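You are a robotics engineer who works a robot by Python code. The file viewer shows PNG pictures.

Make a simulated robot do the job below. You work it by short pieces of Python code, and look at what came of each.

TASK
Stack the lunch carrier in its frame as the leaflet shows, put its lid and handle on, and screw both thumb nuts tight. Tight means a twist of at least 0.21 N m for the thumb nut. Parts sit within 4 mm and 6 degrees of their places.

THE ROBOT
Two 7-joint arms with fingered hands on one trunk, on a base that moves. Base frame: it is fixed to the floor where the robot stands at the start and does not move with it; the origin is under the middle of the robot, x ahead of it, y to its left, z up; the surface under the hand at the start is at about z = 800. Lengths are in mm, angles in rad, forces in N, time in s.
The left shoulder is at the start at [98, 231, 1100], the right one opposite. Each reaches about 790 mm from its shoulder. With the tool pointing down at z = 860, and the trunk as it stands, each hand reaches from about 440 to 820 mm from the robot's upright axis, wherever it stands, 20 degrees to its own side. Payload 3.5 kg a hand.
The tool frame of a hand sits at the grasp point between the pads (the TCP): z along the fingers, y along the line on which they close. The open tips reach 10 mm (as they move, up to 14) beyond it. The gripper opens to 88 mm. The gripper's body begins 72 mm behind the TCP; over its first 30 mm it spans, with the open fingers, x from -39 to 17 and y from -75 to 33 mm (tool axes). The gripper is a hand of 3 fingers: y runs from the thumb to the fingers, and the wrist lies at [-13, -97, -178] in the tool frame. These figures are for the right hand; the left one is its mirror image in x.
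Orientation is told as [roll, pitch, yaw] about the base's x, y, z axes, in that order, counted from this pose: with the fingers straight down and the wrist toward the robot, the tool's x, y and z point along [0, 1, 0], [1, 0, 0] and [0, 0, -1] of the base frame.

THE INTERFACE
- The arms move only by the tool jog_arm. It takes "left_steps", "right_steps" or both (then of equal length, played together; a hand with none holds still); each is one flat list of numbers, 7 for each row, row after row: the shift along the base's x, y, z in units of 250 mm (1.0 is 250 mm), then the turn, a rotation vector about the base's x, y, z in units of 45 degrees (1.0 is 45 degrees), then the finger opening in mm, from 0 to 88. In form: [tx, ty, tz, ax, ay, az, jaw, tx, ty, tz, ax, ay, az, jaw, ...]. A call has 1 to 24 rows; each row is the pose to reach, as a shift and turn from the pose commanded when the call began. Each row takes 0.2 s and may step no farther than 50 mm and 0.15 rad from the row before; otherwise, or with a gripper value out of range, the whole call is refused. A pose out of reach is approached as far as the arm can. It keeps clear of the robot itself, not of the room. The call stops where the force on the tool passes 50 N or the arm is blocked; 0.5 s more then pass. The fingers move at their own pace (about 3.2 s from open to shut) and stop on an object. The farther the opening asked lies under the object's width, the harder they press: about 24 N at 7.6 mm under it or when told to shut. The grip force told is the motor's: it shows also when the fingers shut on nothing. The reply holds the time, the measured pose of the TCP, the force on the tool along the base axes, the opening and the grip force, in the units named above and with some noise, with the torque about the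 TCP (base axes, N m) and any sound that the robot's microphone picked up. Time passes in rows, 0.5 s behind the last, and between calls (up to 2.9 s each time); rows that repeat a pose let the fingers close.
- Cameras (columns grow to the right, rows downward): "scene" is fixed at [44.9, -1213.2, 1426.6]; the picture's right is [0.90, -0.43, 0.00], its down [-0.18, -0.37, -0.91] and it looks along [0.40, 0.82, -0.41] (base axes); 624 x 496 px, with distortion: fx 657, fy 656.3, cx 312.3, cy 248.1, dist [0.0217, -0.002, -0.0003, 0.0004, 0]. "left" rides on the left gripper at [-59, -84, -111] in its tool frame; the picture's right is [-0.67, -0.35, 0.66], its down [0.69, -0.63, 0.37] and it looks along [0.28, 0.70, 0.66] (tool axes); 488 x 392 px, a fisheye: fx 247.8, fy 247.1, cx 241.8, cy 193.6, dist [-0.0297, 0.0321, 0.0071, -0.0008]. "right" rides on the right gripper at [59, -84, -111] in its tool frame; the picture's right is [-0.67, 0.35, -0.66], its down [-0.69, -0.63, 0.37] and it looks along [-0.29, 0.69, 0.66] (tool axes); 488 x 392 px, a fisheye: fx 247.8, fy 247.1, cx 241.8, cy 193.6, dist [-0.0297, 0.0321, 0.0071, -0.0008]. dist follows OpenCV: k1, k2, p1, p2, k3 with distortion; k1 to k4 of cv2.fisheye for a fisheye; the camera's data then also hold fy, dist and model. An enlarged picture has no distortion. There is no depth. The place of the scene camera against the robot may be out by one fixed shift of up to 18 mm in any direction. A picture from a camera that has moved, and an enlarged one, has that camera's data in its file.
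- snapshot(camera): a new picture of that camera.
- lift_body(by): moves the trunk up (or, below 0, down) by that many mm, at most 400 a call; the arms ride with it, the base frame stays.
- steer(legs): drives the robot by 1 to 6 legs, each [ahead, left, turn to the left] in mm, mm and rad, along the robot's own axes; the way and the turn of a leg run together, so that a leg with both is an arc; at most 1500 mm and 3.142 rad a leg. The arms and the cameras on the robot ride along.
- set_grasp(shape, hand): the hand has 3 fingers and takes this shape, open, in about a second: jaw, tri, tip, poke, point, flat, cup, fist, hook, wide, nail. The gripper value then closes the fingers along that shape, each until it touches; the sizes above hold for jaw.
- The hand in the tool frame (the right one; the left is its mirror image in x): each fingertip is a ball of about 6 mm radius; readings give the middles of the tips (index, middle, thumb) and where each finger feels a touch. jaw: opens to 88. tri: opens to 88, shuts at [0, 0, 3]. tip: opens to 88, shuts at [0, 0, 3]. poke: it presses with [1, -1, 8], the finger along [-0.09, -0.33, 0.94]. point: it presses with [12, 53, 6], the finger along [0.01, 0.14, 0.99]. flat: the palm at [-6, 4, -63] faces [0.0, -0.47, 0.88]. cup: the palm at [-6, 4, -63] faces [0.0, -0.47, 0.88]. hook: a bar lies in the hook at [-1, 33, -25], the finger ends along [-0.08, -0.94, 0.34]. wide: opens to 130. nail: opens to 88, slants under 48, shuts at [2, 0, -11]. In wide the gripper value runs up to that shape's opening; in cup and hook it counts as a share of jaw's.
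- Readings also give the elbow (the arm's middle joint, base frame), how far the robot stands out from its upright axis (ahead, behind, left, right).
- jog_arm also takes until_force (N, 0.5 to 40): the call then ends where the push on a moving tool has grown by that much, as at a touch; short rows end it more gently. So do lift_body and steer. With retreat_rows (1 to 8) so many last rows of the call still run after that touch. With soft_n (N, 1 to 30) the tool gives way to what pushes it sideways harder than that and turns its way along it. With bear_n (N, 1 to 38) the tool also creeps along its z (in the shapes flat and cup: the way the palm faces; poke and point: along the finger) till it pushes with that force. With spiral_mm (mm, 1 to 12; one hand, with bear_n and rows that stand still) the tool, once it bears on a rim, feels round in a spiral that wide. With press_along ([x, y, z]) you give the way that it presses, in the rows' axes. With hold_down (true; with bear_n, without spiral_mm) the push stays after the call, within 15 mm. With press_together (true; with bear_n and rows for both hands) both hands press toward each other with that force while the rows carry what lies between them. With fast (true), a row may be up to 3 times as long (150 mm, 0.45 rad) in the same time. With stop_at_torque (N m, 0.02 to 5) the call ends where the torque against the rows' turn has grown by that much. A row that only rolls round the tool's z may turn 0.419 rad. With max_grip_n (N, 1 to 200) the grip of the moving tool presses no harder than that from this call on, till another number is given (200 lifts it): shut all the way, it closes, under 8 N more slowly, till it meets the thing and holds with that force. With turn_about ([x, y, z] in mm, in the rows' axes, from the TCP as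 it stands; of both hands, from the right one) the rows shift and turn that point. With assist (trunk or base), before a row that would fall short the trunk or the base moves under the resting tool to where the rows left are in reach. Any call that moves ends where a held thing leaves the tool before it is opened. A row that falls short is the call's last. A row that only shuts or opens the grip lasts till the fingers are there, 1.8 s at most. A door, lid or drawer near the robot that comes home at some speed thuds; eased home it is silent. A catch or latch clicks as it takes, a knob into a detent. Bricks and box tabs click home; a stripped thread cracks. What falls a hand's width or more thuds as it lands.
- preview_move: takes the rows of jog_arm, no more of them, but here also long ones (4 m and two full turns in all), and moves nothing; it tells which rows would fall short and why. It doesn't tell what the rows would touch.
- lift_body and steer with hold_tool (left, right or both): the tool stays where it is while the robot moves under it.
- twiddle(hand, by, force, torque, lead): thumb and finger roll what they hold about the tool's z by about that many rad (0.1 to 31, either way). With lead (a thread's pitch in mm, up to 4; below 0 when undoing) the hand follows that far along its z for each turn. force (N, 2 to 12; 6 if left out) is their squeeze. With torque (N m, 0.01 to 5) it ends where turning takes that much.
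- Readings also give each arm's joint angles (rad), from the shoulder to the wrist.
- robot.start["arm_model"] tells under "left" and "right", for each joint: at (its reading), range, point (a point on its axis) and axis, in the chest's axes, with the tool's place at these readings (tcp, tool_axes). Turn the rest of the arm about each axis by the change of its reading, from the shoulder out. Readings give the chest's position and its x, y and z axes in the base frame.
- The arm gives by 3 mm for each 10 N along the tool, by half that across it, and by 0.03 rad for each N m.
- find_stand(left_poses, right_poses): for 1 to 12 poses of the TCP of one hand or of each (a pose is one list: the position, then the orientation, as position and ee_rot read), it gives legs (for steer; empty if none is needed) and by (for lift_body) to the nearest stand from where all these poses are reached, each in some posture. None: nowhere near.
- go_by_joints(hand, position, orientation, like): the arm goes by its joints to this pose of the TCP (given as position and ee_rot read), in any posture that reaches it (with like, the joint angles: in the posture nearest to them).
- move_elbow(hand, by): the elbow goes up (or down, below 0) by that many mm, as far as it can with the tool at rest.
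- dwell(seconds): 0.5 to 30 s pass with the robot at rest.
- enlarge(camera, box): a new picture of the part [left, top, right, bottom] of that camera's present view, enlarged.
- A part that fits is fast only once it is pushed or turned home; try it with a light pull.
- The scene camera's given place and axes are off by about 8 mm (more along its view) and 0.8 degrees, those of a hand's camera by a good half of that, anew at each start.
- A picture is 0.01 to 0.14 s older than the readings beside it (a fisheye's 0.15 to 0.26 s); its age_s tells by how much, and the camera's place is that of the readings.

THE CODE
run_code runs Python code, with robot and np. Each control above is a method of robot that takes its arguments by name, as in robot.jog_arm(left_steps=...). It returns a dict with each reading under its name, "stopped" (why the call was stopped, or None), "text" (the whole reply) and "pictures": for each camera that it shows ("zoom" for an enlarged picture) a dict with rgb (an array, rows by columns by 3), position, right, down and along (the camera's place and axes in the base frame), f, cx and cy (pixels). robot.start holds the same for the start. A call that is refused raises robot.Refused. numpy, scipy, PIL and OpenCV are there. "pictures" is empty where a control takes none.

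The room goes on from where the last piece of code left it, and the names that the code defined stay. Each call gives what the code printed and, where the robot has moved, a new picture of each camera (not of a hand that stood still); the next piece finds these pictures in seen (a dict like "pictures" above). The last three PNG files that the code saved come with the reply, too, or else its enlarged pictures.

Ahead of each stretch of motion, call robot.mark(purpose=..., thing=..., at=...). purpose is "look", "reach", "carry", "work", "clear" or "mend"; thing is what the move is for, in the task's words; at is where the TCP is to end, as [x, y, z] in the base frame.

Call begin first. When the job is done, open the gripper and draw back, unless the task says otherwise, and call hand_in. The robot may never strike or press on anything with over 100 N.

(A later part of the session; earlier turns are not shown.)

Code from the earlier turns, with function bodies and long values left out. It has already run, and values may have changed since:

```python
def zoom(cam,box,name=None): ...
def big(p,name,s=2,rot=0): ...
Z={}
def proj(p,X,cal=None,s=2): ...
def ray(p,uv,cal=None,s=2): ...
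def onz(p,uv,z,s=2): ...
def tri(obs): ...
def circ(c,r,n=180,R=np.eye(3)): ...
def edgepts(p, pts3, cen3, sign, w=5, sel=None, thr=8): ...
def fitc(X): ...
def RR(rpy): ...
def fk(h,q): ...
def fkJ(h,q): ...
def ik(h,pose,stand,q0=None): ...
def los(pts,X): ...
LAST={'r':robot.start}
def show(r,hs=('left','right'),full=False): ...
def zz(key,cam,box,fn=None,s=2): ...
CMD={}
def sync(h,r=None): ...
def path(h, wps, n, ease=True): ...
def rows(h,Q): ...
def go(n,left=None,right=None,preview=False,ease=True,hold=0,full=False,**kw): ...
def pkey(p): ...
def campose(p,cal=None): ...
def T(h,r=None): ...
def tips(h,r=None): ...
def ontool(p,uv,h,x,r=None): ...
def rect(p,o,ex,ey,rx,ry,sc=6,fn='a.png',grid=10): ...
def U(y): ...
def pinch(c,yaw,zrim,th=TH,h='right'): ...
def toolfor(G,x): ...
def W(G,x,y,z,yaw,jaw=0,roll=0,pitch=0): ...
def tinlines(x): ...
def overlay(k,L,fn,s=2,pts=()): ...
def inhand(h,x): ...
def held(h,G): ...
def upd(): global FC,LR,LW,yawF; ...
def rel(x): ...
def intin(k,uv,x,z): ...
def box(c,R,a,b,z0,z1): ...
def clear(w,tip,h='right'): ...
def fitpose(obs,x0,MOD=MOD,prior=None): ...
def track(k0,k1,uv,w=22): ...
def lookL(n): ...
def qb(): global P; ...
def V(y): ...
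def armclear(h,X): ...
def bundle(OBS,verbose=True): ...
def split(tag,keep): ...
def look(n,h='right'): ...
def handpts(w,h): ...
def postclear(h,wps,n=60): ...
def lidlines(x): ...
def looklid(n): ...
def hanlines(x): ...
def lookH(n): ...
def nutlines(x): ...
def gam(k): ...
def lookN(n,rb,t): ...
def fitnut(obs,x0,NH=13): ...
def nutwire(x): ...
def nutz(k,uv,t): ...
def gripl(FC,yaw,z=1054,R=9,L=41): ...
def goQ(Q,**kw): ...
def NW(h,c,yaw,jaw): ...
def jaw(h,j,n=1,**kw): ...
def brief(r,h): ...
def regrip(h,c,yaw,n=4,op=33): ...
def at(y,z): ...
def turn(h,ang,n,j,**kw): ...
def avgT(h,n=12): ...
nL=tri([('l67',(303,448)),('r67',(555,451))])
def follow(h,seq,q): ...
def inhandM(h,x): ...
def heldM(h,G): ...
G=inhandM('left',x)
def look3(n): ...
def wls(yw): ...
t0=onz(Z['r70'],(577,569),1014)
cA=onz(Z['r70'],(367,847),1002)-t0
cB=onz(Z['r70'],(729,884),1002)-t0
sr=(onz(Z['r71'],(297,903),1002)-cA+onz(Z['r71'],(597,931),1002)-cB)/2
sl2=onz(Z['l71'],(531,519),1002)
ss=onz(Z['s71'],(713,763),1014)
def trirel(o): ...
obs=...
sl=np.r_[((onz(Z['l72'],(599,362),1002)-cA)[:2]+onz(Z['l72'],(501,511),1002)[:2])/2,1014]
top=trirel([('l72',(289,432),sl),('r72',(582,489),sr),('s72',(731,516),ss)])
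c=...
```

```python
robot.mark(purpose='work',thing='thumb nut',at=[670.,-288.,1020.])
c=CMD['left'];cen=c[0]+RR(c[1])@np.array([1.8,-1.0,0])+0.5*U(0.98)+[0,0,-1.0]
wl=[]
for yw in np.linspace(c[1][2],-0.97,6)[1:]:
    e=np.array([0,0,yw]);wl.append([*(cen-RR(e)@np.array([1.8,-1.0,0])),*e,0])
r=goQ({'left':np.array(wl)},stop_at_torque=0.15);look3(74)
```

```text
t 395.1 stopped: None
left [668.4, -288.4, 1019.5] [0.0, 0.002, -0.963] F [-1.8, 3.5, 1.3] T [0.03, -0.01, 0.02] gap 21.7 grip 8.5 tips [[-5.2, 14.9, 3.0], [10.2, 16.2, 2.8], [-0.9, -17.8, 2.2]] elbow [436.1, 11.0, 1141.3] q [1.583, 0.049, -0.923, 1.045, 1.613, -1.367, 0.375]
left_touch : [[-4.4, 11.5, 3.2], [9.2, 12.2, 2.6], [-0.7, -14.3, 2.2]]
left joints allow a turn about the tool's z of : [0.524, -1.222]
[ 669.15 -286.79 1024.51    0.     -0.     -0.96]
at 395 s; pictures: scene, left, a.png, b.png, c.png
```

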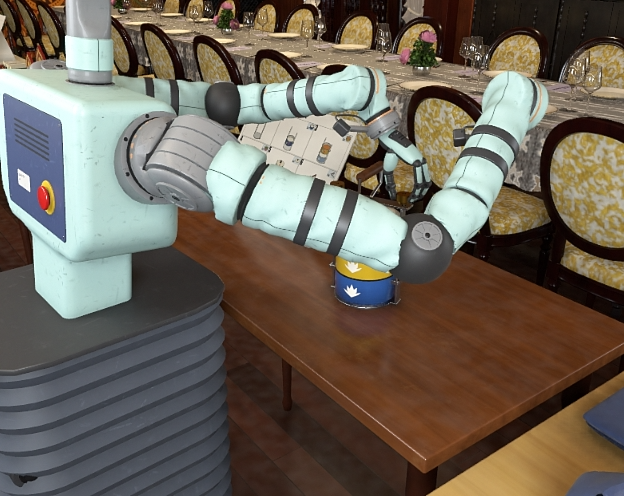

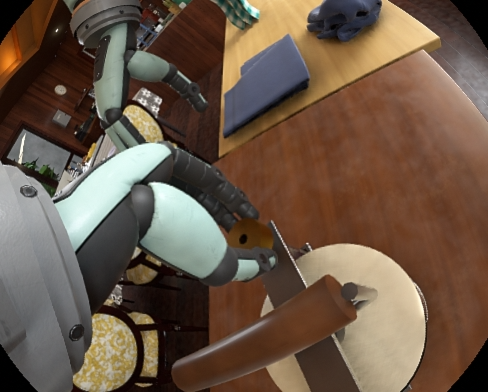

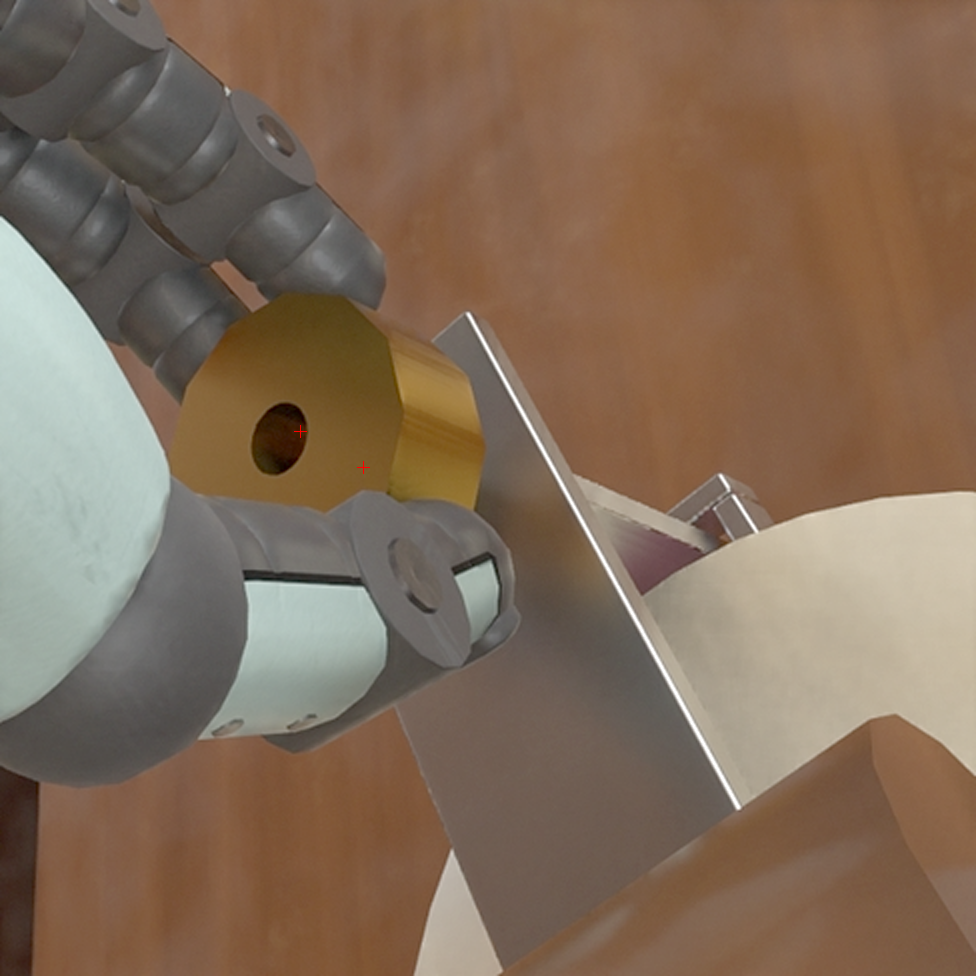

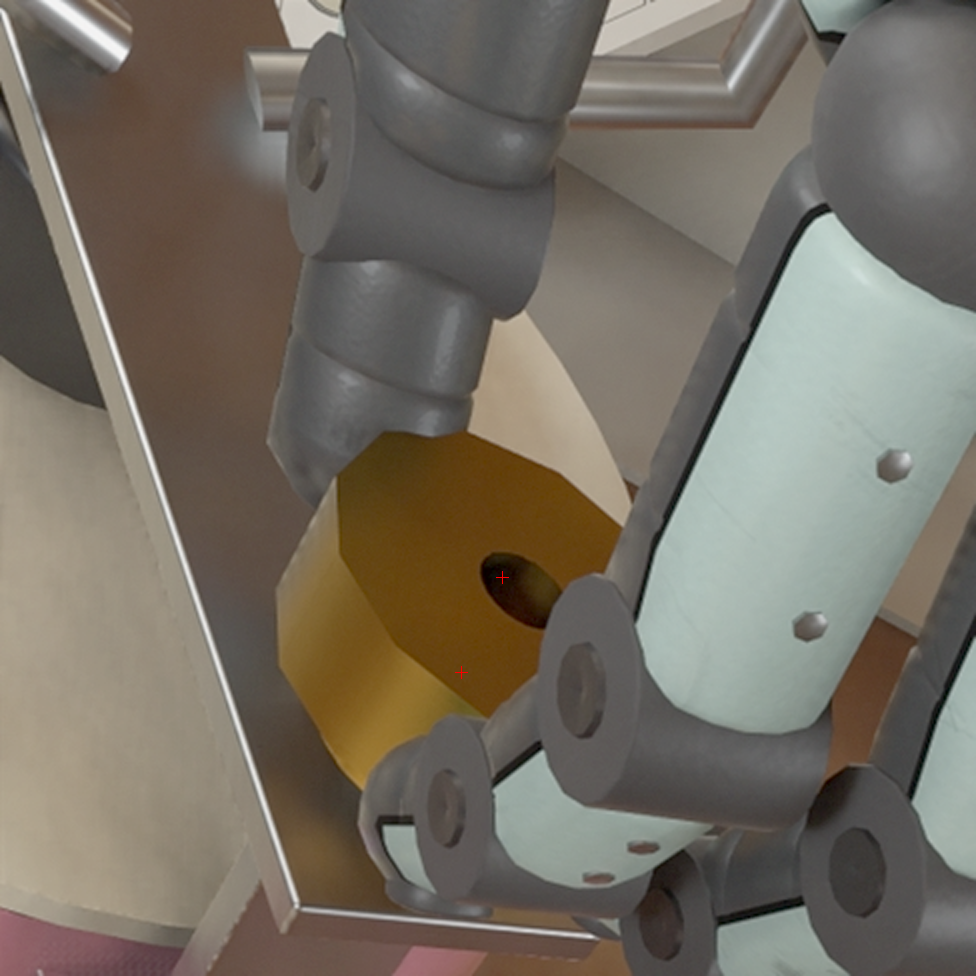

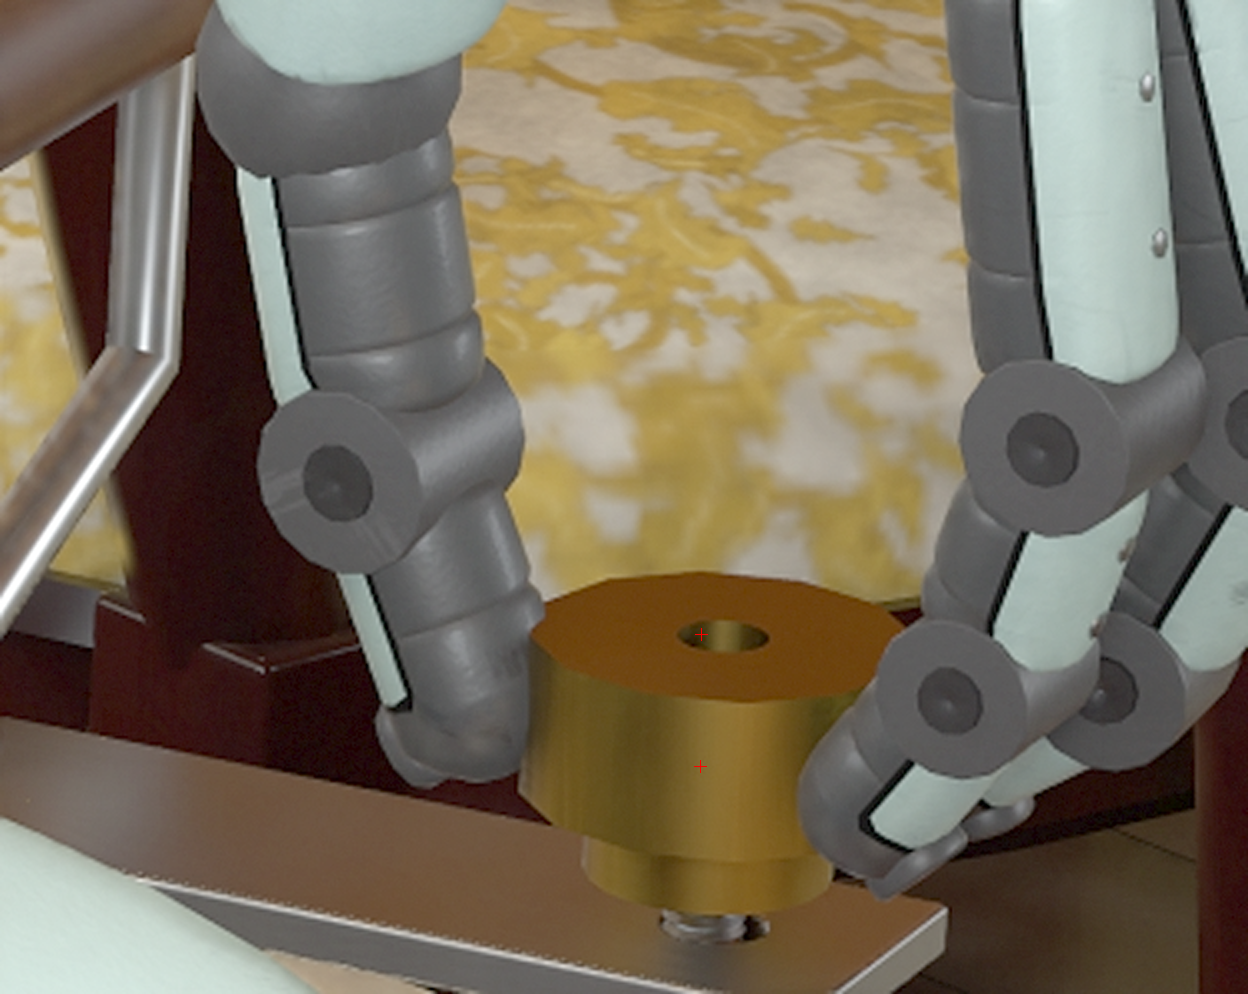

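```python
tR=np.array([670.6,-286.1,1014.]);FC=(np.r_[nL[:2],1014]+tR)/2;d=nL-tR;y0=np.arctan2(d[1],d[0])-np.pi/2;gc=np.r_[FC[:2],1054.]-0.9*V(y0);print(FC,y0)
robot.mark(purpose='reach',thing='handle',at=[float(v) for v in gc+[0,0,13]])
r=robot.set_grasp(shape='tip',hand='right');LAST['r']=r;CMD['right'][2]=88
c=CMD['left'];q0=np.r_[c[0],c[1],34];CMD['left'][2]=34;yl=y0-np.pi/2
wl=[[*(c[0]+[1,-2,25]),0,0,yl,34],[*(gc-45*V(y0)+[0,0,30]),0,-0.08,yl,20],[*(gc-6*V(y0)+[0,0,33]),0,-0.14,yl,5],[*(gc-1.0*U(y0)+[0,0,23]),0,-0.14,yl,5]]
Ql=np.vstack([q0,path('left',wl,12)]);Ql=np.vstack([Ql]+[Ql[-1]]*5)
c=CMD['right'];q0=np.r_[c[0],c[1],40];CMD['right'][2]=40
wr=[[690,-315,1046,0,0,0.92,40],[*tR[:2],1038,0,0,0.85,40]]
Qr=np.vstack([q0]*8+[path('right',wr,10)])
pv=robot.preview_move(left_steps=rows('left',Ql),right_steps=rows('right',Qr))['text'];print(pv)
if 'every row is in reach' in pv:
    r=goQ({'left':Ql,'right':Qr},max_grip_n=200)
    q=tips('left')-gc;print(np.c_[q@U(y0),q@V(y0),q[:,2]])
    zz('l75','left',[185,130,345,290]);gam('l75');overlay('l75',gripl(gc,y0),'a.png',pts=[tR+[0,0,9.8]]);zz('r75','right',[60,70,300,310]);gam('r75');overlay('r75',gripl(gc,y0),'b.png',pts=[tR+[0,0,9.8]])
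```

```text
[ 631.42 -230.4  1014.  ] 0.6130403014433434
every row is in reach
left fingertips at the last pose, as now bent (base frame): [[635.0, -247.0, 1075.0], [648.0, -239.0, 1075.0], [619.0, -218.0, 1072.0]]
right fingertips at the last pose, as now bent (base frame): [[703.0, -251.0, 1036.0], [675.0, -294.0, 1075.0], [639.0, -324.0, 1036.0]]
t 401.2 stopped: None
left [630.6, -232.1, 1075.8] [-0.002, -0.138, -0.959] F [0.2, -0.2, -0.8] T [0.01, 0.03, 0.03] gap 5.3 grip 0.1 tips [[-4.8, 8.8, 3.6], [10.1, 8.6, 3.2], [-0.1, -9.4, 2.2]] elbow [425.7, 101.8, 1137.9] q [1.484, 0.332, -0.852, 1.525, 1.621, -1.405, 0.564]
right [670.3, -287.3, 1037.5] [-0.001, -0.006, 0.849] F [1.0, -0.2, -0.1] T [-0.01, 0.02, -0.01] gap 40.7 grip 0.1 tips [[0.4, 26.2, 3.0], [-7.0, -2.6, -37.9], [-0.1, -27.1, 0.9]] elbow [490.2, -579.6, 1064.3] q [0.831, 0.946, -0.265, 2.002, 1.742, -1.855, 0.846]
left joints allow a turn about the tool's z of : [1.396, -1.396]
right joints allow a turn about the tool's z of : [1.396, -1.571]
[[-6.47 -9.22 19.45]
 [ 8.44 -8.99 19.79]
 [-1.74  8.99 18.33]]
at 401 s; pictures: scene, right, left, a.png, b.png
```

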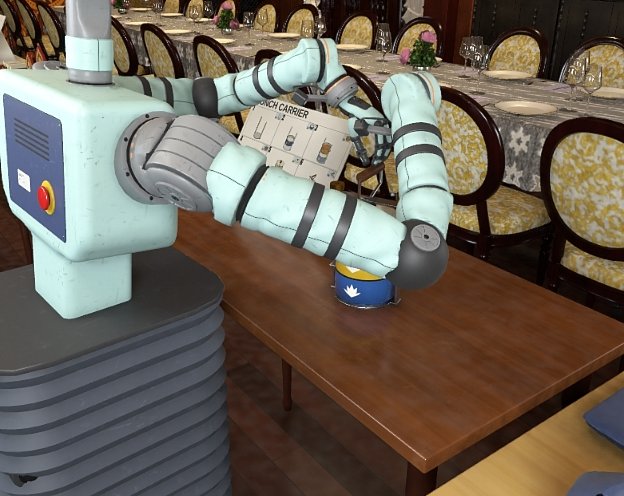

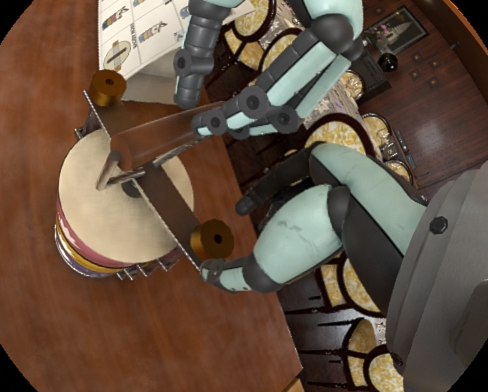

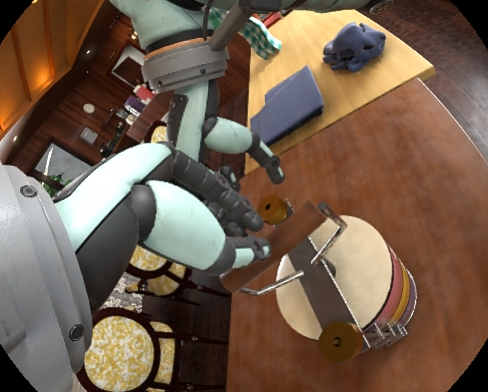

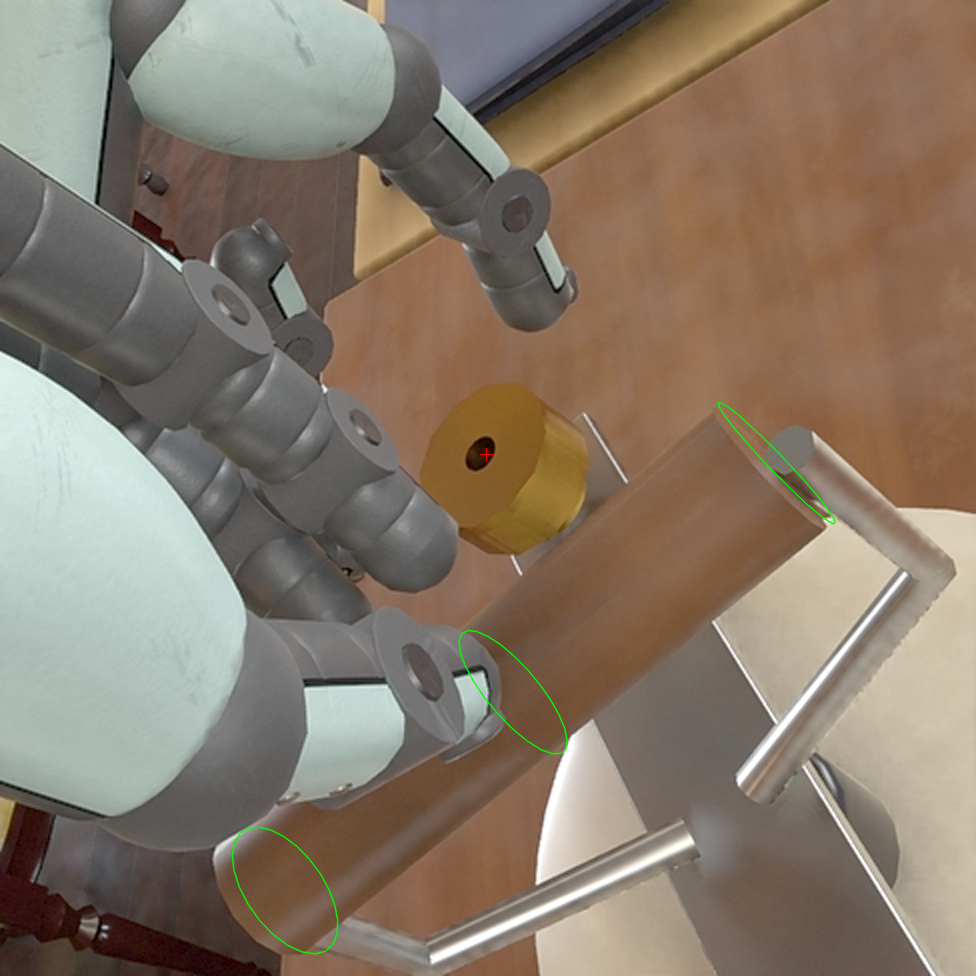

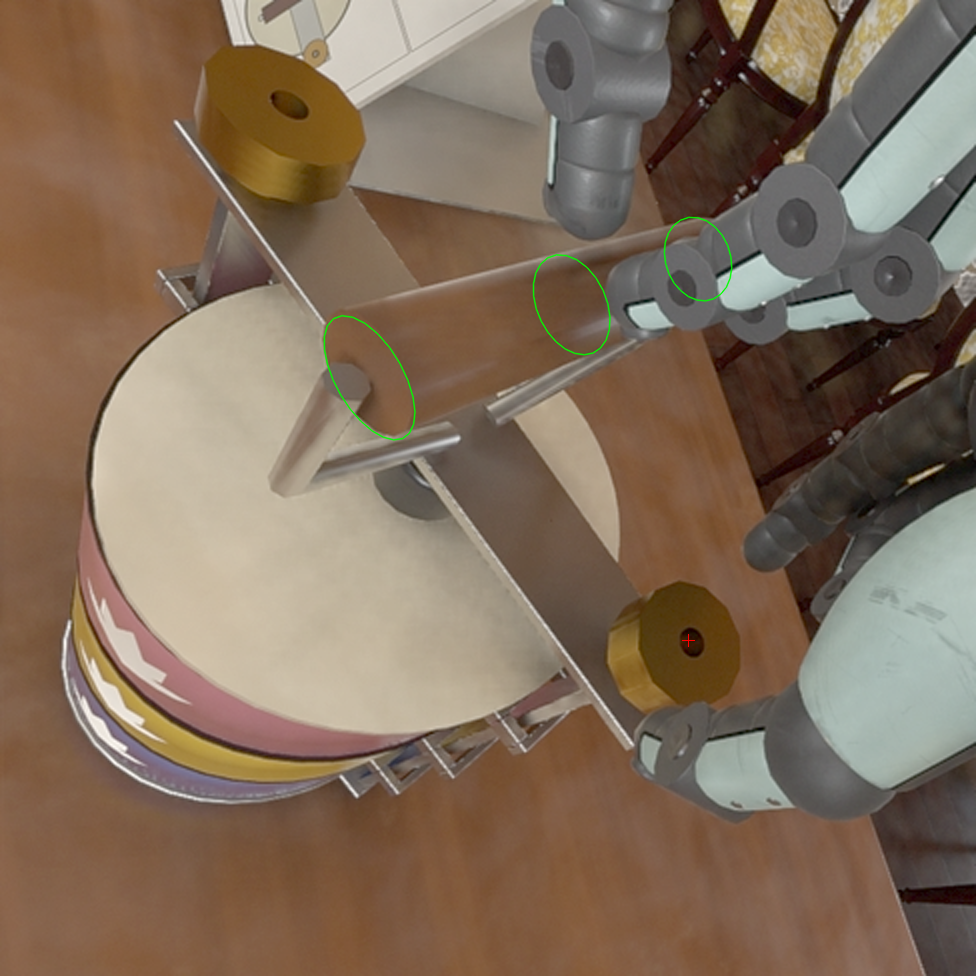

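```python
nR=onz(Z['r75'],(692,642),1023.8);print(nR,onz(Z['l75'],(481,453),1023.8),tri([('r75',(692,642)),('l75',(481,453))]))
robot.mark(purpose='reach',thing='thumb nut',at=[float(nR[0]),float(nR[1]),1020.7])
cl,cr=CMD['left'],CMD['right'];dd=np.r_[nR[:2],1020.9]-r['right_position']
r=go(3,left=[[*(cl[0]+[0,0,-5]),*cl[1],5]],right=[[*(cr[0]+dd),*cr[1],35]])
robot.mark(purpose='work',thing='handle',at=[float(v) for v in gc+[0,0,11]])
r=robot.jog_arm(left_steps=[0,0,0,0,0,0,5]*5,bear_n=18,press_along=[0,0,-1],hold_down=True);LAST['r']=r;brief(r,'left');sync('left');print(r.get('left_touch'));brief(r,'right')
def look2(n,z):
    zz(f'l{n}','left',[238,168,303,233]);zz(f'r{n}','right',[153,175,283,305]);p=np.r_[LAST['r']['right_position'][:2],z]
    for k,f in((f'l{n}','a.png'),(f'r{n}','b.png')):gam(k);overlay(k,[],f,pts=[p])
look2(76,1023.8)
```

```text
[ 671.53 -286.62 1023.8 ] [ 671.69 -286.52 1023.8 ] [ 671.7  -286.57 1023.69]
t 402.2 stopped: None
left [630.7, -230.4, 1071.3] [-0.002, -0.138, -0.959] F [-0.7, 0.8, -0.5] T [0.0, -0.05, 0.03] gap 5.3 grip 0.1 tips [[-4.8, 8.8, 3.6], [10.1, 8.6, 3.2], [-0.1, -9.4, 2.2]] elbow [426.7, 103.3, 1135.1] q [1.473, 0.332, -0.855, 1.529, 1.613, -1.398, 0.559]
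right [673.6, -285.7, 1021.5] [-0.002, -0.007, 0.851] F [0.4, -1.0, 0.7] T [-0.01, -0.03, 0.01] gap 35.1 grip 0.0 tips [[0.0, 22.1, 2.9], [-7.4, -3.6, -40.2], [-0.6, -22.8, 2.1]] elbow [487.0, -577.7, 1055.4] q [0.796, 0.923, -0.269, 1.998, 1.693, -1.827, 0.815]
left joints allow a turn about the tool's z of : [1.396, -1.396]
right joints allow a turn about the tool's z of : [1.222, -1.571]
403.7 None | [629.5, -231.0, 1063.9] [0.0, -0.14, -0.958] F [2.1, -0.1, 15.7] T [0.02, -0.03, -0.02] gap 7.1 grip 4.7 tips [[-5.4, 10.3, 3.0], [9.0, 9.6, 4.1], [0.0, -10.7, 3.5]] | other F [-0.9, 0.2, 0.3] T [-0.01, -0.03, -0.01] {}
[[-5.8, 6.8, 4.8], [10.5, 7.4, 7.0], [0.9, -8.9, 4.7]]
403.7 None | [671.8, -285.2, 1020.9] [-0.002, -0.007, 0.851] F [-0.9, 0.2, 0.3] T [-0.01, -0.03, -0.01] gap 35.4 grip 0.1 tips [[0.2, 22.6, 3.0], [-7.4, -3.6, -40.2], [-0.1, -24.0, 2.4]] | other F [2.1, -0.1, 15.7] T [0.02, -0.03, -0.02] {}
at 404 s; pictures: scene, right, left, a.png, b.png
```

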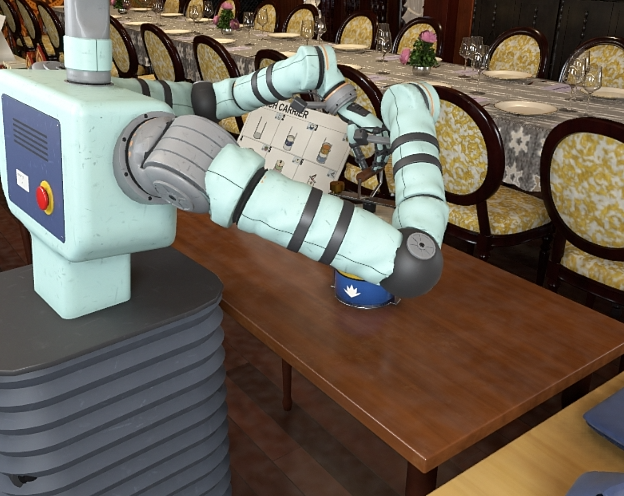

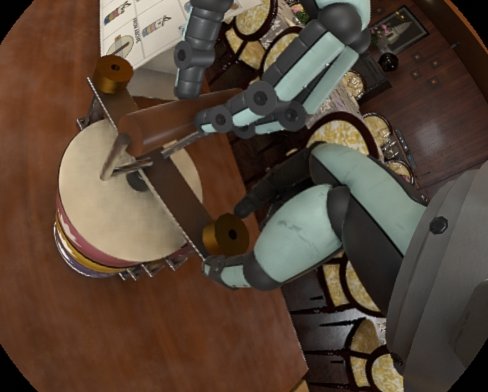

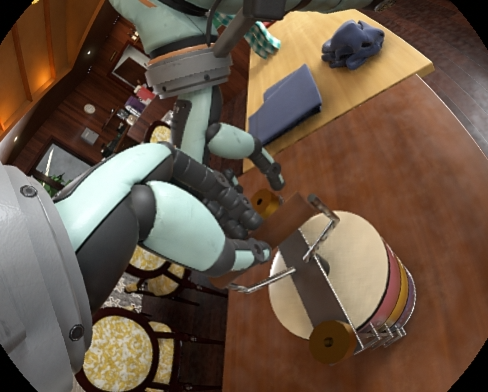

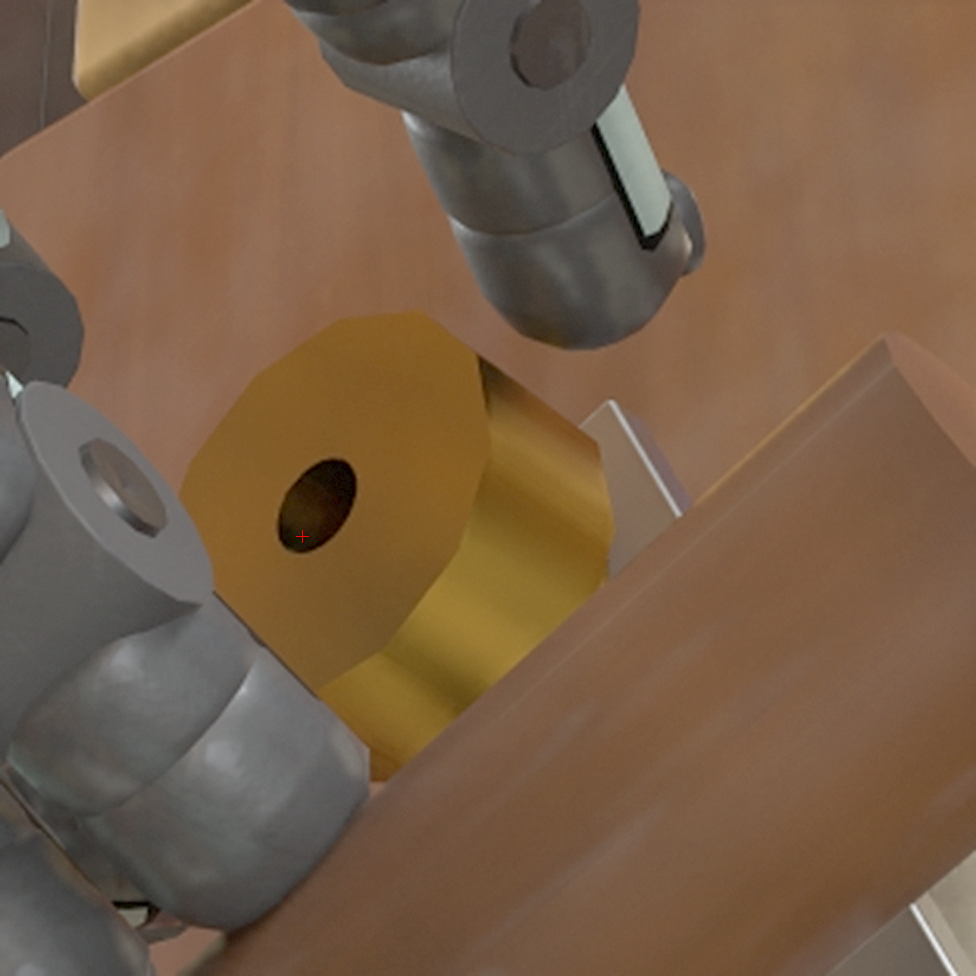

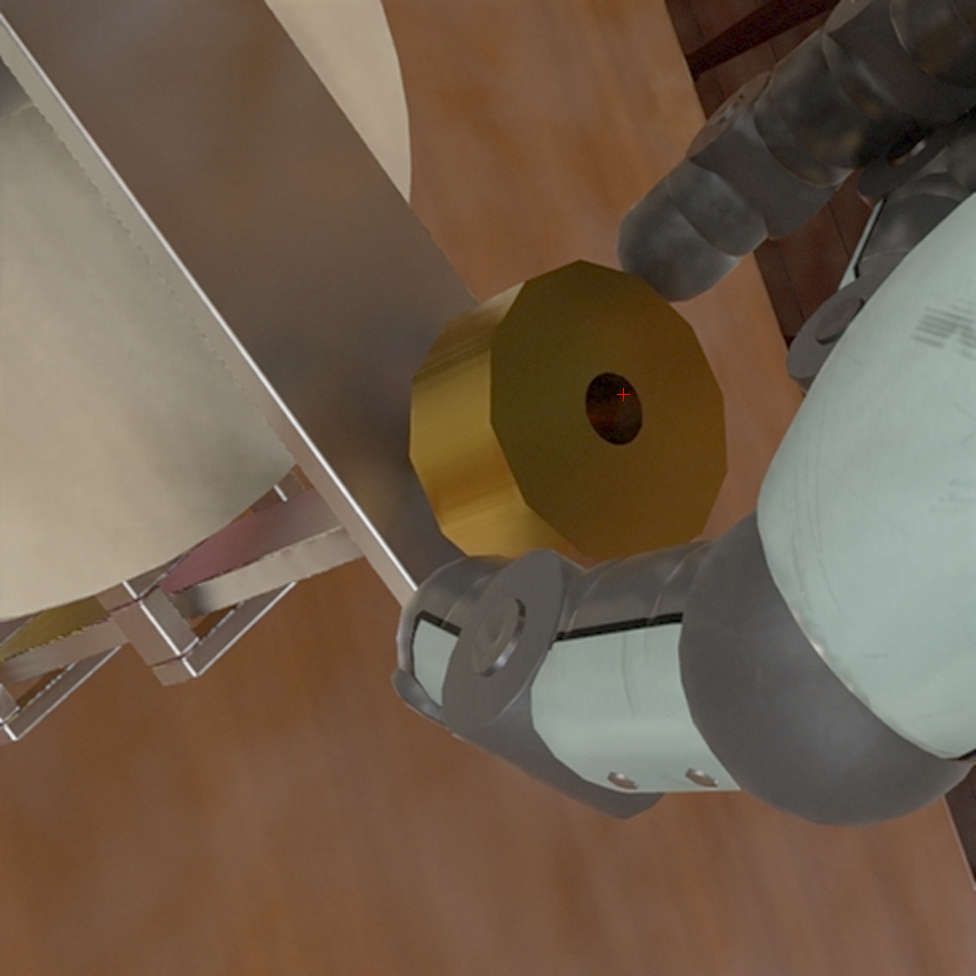

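```python
def nutin(n,uv,z):
    r=LAST['r'];p=onz(Z[f'r{n}'],uv,z);print('nut',p,'in tool',RR(np.array(r['right_ee_rot'])).T@(p-r['right_position']));return p
nutin(76,(614,408),1023.8)
robot.mark(purpose='work',thing='thumb nut',at=[671.,-286.,1018.])
r=robot.twiddle(hand='right',by=7,force=5,lead=1.0);show(r);sync('right');CMD['right'][2]=r['right_finger_gap']
look2(77,1022.6)
```

```text
nut [ 670.45 -286.44 1023.8 ] in tool [ 0.19 -1.8  -2.91]
t 432.9 stopped: None
left [629.3, -230.8, 1063.8] [0.001, -0.144, -0.958] F [0.6, 0.5, 18.4] T [0.0, -0.02, 0.01] gap 6.9 grip 4.7 tips [[-4.9, 9.7, 3.7], [9.2, 10.6, 3.6], [-0.2, -10.7, 3.0]] elbow [422.9, 104.8, 1131.3] q [1.456, 0.328, -0.86, 1.534, 1.592, -1.381, 0.55]
right [673.1, -285.6, 1019.8] [-0.002, -0.007, 0.851] F [-0.5, 0.1, 0.2] T [0.03, 0.01, 0.01] gap 26.9 grip 0.0 tips [[7.1, 19.8, 3.2], [-7.4, -3.6, -40.2], [-6.5, -20.9, 2.5]] elbow [483.9, -576.5, 1049.2] q [0.794, 0.92, -0.269, 1.988, 1.688, -1.822, 0.803]
left_mean force : [0.09, 1.53, 16.65]
left_still pressing with : 18
left_touch : [[-5.3, 7.4, 6.1], [9.9, 7.6, 6.7], [0.3, -7.1, 5.0]]
right_mean force : [-0.48, -0.23, 0.07]
fingers rolled : 6.999
strokes : 13
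at 433 s; pictures: scene, right, a.png, b.png
```

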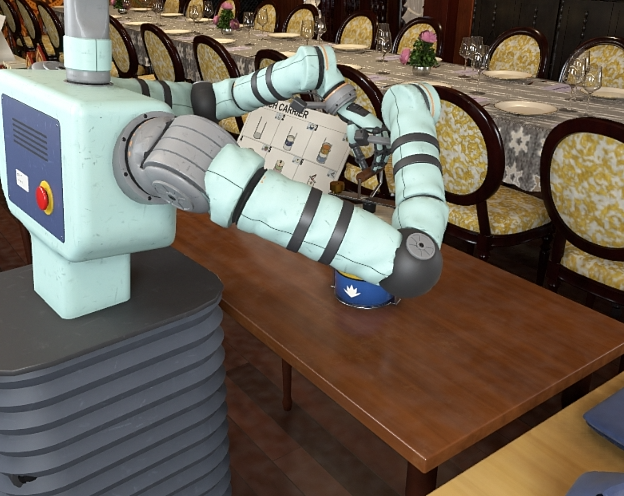

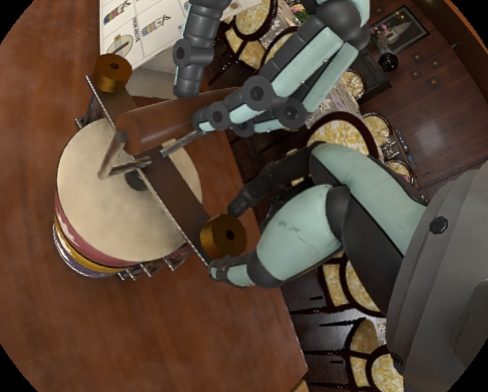

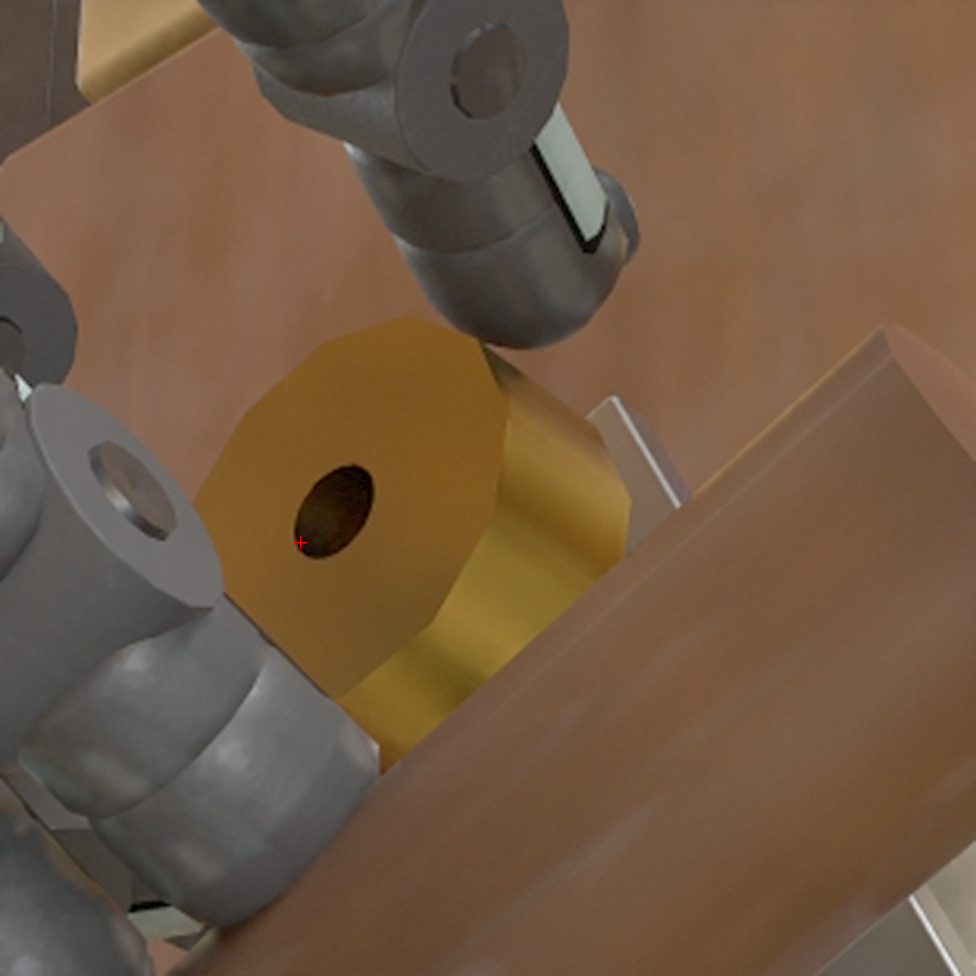

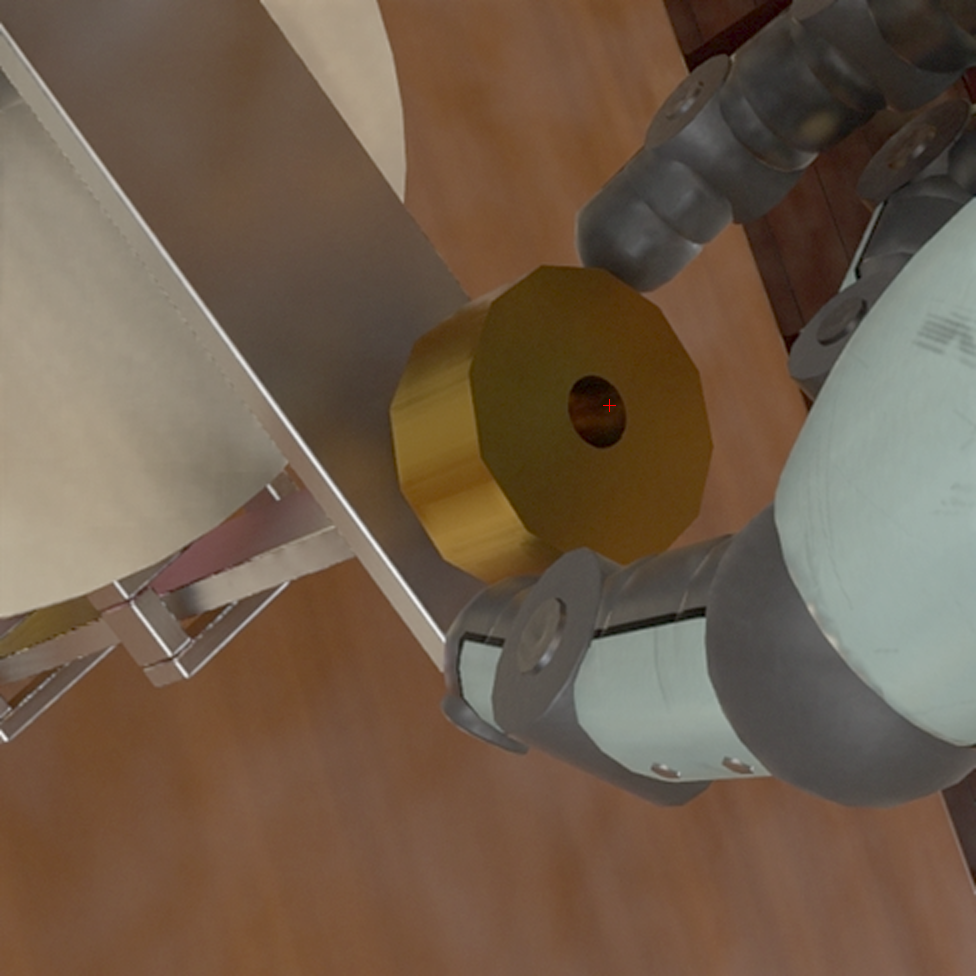

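```python
off=onz(Z['l76'],(317,505),1023.8)-onz(Z['l76'],(611,401),1002)
def hgt(n,uv,cuv):
    p=onz(Z[f'l{n}'],cuv,1002)+off;q=nutz(f'l{n}',uv,p);print('nut top',q[2],'side',q[:2]-p[:2]);return q[2]
z=hgt(77,(334,511),(613,397));nutin(77,(597,411),z)
by=float(np.clip((z-1020.6)/((1023.8-z)/7),3,13));print('by',by)
r=robot.twiddle(hand='right',by=by,force=5,lead=1.0);show(r);sync('right');CMD['right'][2]=r['right_finger_gap']
look2(78,1020.8)
```

```text
nut top 1022.2978951866343 side [0.03 0.03]
nut [ 671.77 -286.1  1022.3 ] in tool [ 0.67 -1.23 -2.51]
by 7.912408109397488
t 463.3 stopped: None
left [629.2, -230.9, 1063.7] [0.001, -0.144, -0.958] F [0.9, 0.1, 17.7] T [-0.03, -0.04, 0.01] gap 6.9 grip 4.7 tips [[-4.9, 9.7, 3.7], [9.2, 10.6, 3.6], [0.5, -10.2, 1.3]] elbow [422.9, 104.8, 1131.3] q [1.456, 0.328, -0.862, 1.534, 1.592, -1.381, 0.55]
right [672.2, -286.4, 1019.7] [-0.001, 0.0, 0.851] F [0.4, -0.5, -0.1] T [0.01, -0.02, 0.01] gap 23.1 grip 0.0 tips [[7.5, 18.5, 4.4], [-7.9, -3.7, -41.2], [-7.0, -21.2, 2.7]] elbow [483.9, -576.5, 1049.2] q [0.796, 0.922, -0.274, 1.986, 1.691, -1.826, 0.805]
left_mean force : [0.65, 1.19, 18.84]
left_still pressing with : 18
left_touch : [[-5.0, 6.8, 5.6], [9.7, 7.5, 7.4], [0.3, -6.5, 5.3]]
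right_mean force : [0.46, -0.89, 0.13]
fingers rolled : 7.906
strokes : 14
at 463 s; pictures: scene, a.png, b.png
```

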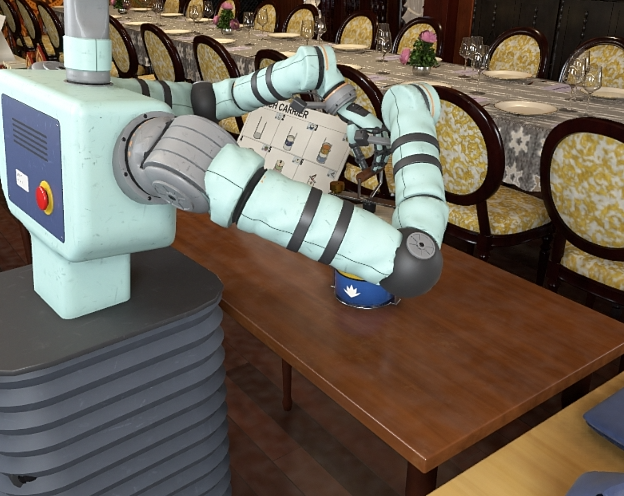

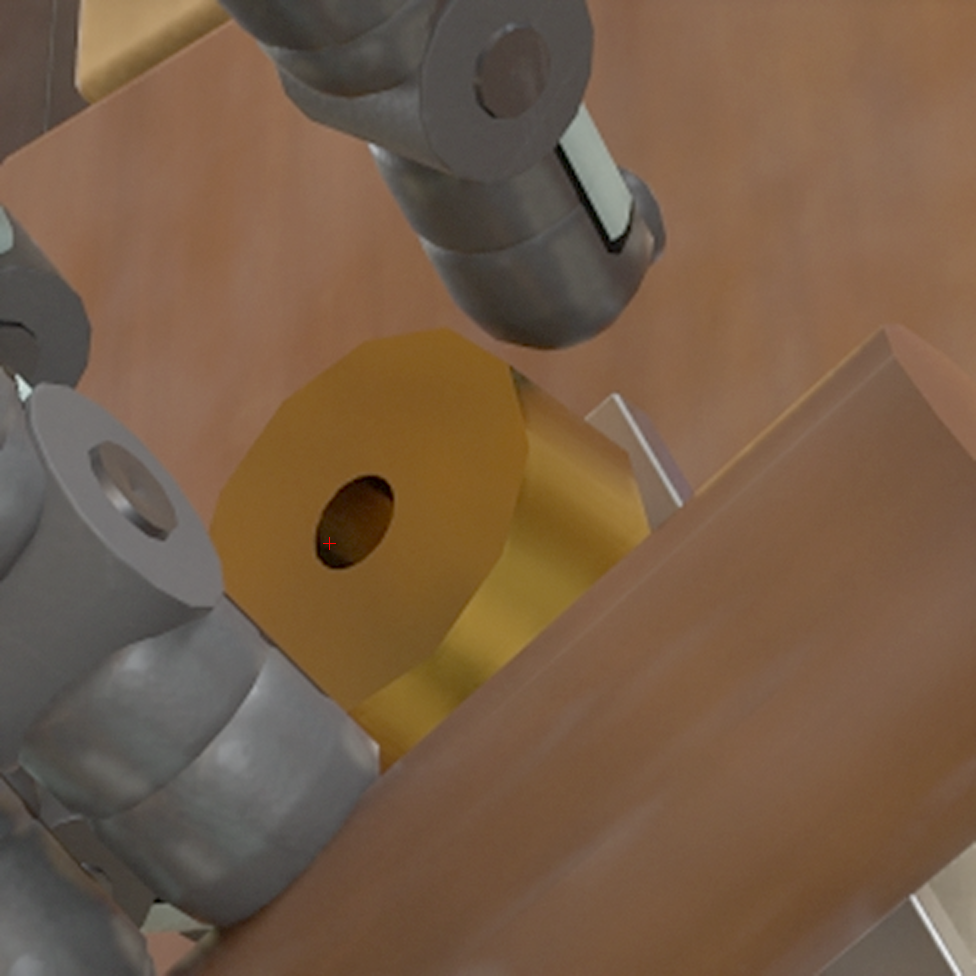

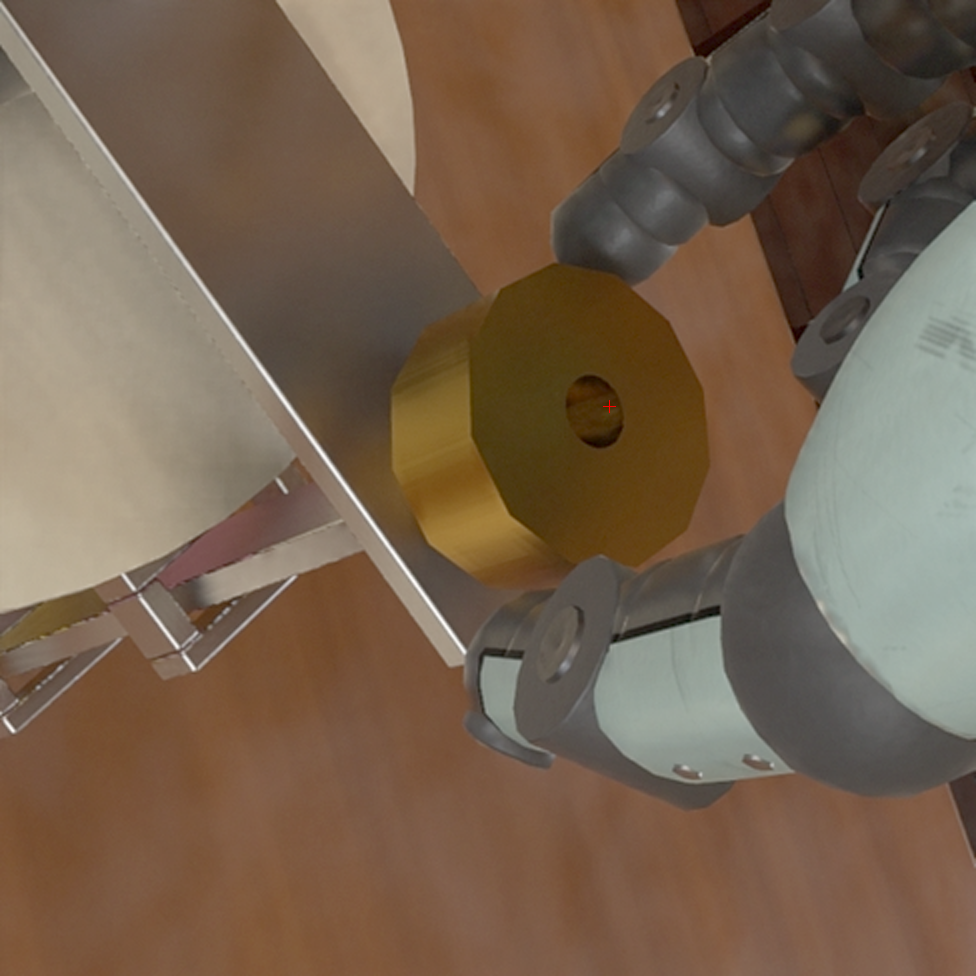

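```python
z=hgt(78,(355,522),(615,395));nutin(78,(594,411),z)
by=float(np.clip((z-1019.7)/0.24,1,4));print('by',by)
r=robot.twiddle(hand='right',by=by,force=5,lead=1.0);show(r);sync('right');CMD['right'][2]=r['right_finger_gap']
look2(79,1019.8)
```

```text
nut top 1020.4624126014974 side [0.04 0.06]
nut [ 670.63 -286.75 1020.46] in tool [ 0.95 -1.3  -0.76]
by 3.1767191729054884
t 480.4 stopped: None
left [629.2, -230.9, 1063.7] [0.001, -0.144, -0.958] F [0.4, 0.7, 18.5] T [-0.05, -0.04, 0.03] gap 6.9 grip 5.3 tips [[-4.9, 9.7, 3.7], [9.2, 10.6, 3.6], [-0.4, -9.9, 2.3]] elbow [422.9, 104.8, 1131.3] q [1.456, 0.328, -0.862, 1.534, 1.592, -1.381, 0.55]
right [672.4, -285.7, 1018.5] [-0.001, 0.0, 0.851] F [0.2, -0.1, -0.1] T [-0.01, 0.01, -0.01] gap 27.4 grip 0.0 tips [[8.8, 19.2, 2.5], [-7.9, -3.7, -41.2], [-7.7, -21.0, 2.5]] elbow [483.9, -576.5, 1049.2] q [0.796, 0.92, -0.274, 1.984, 1.689, -1.826, 0.803]
left_mean force : [0.94, 0.57, 18.19]
left_still pressing with : 18
left_touch : [[-5.0, 6.7, 5.6], [9.5, 7.9, 6.6], [-0.1, -7.0, 5.9]]
right_mean force : [-0.01, -0.19, 0.06]
fingers rolled : 3.142
strokes : 7
at 480 s; pictures: scene, a.png, b.png
```

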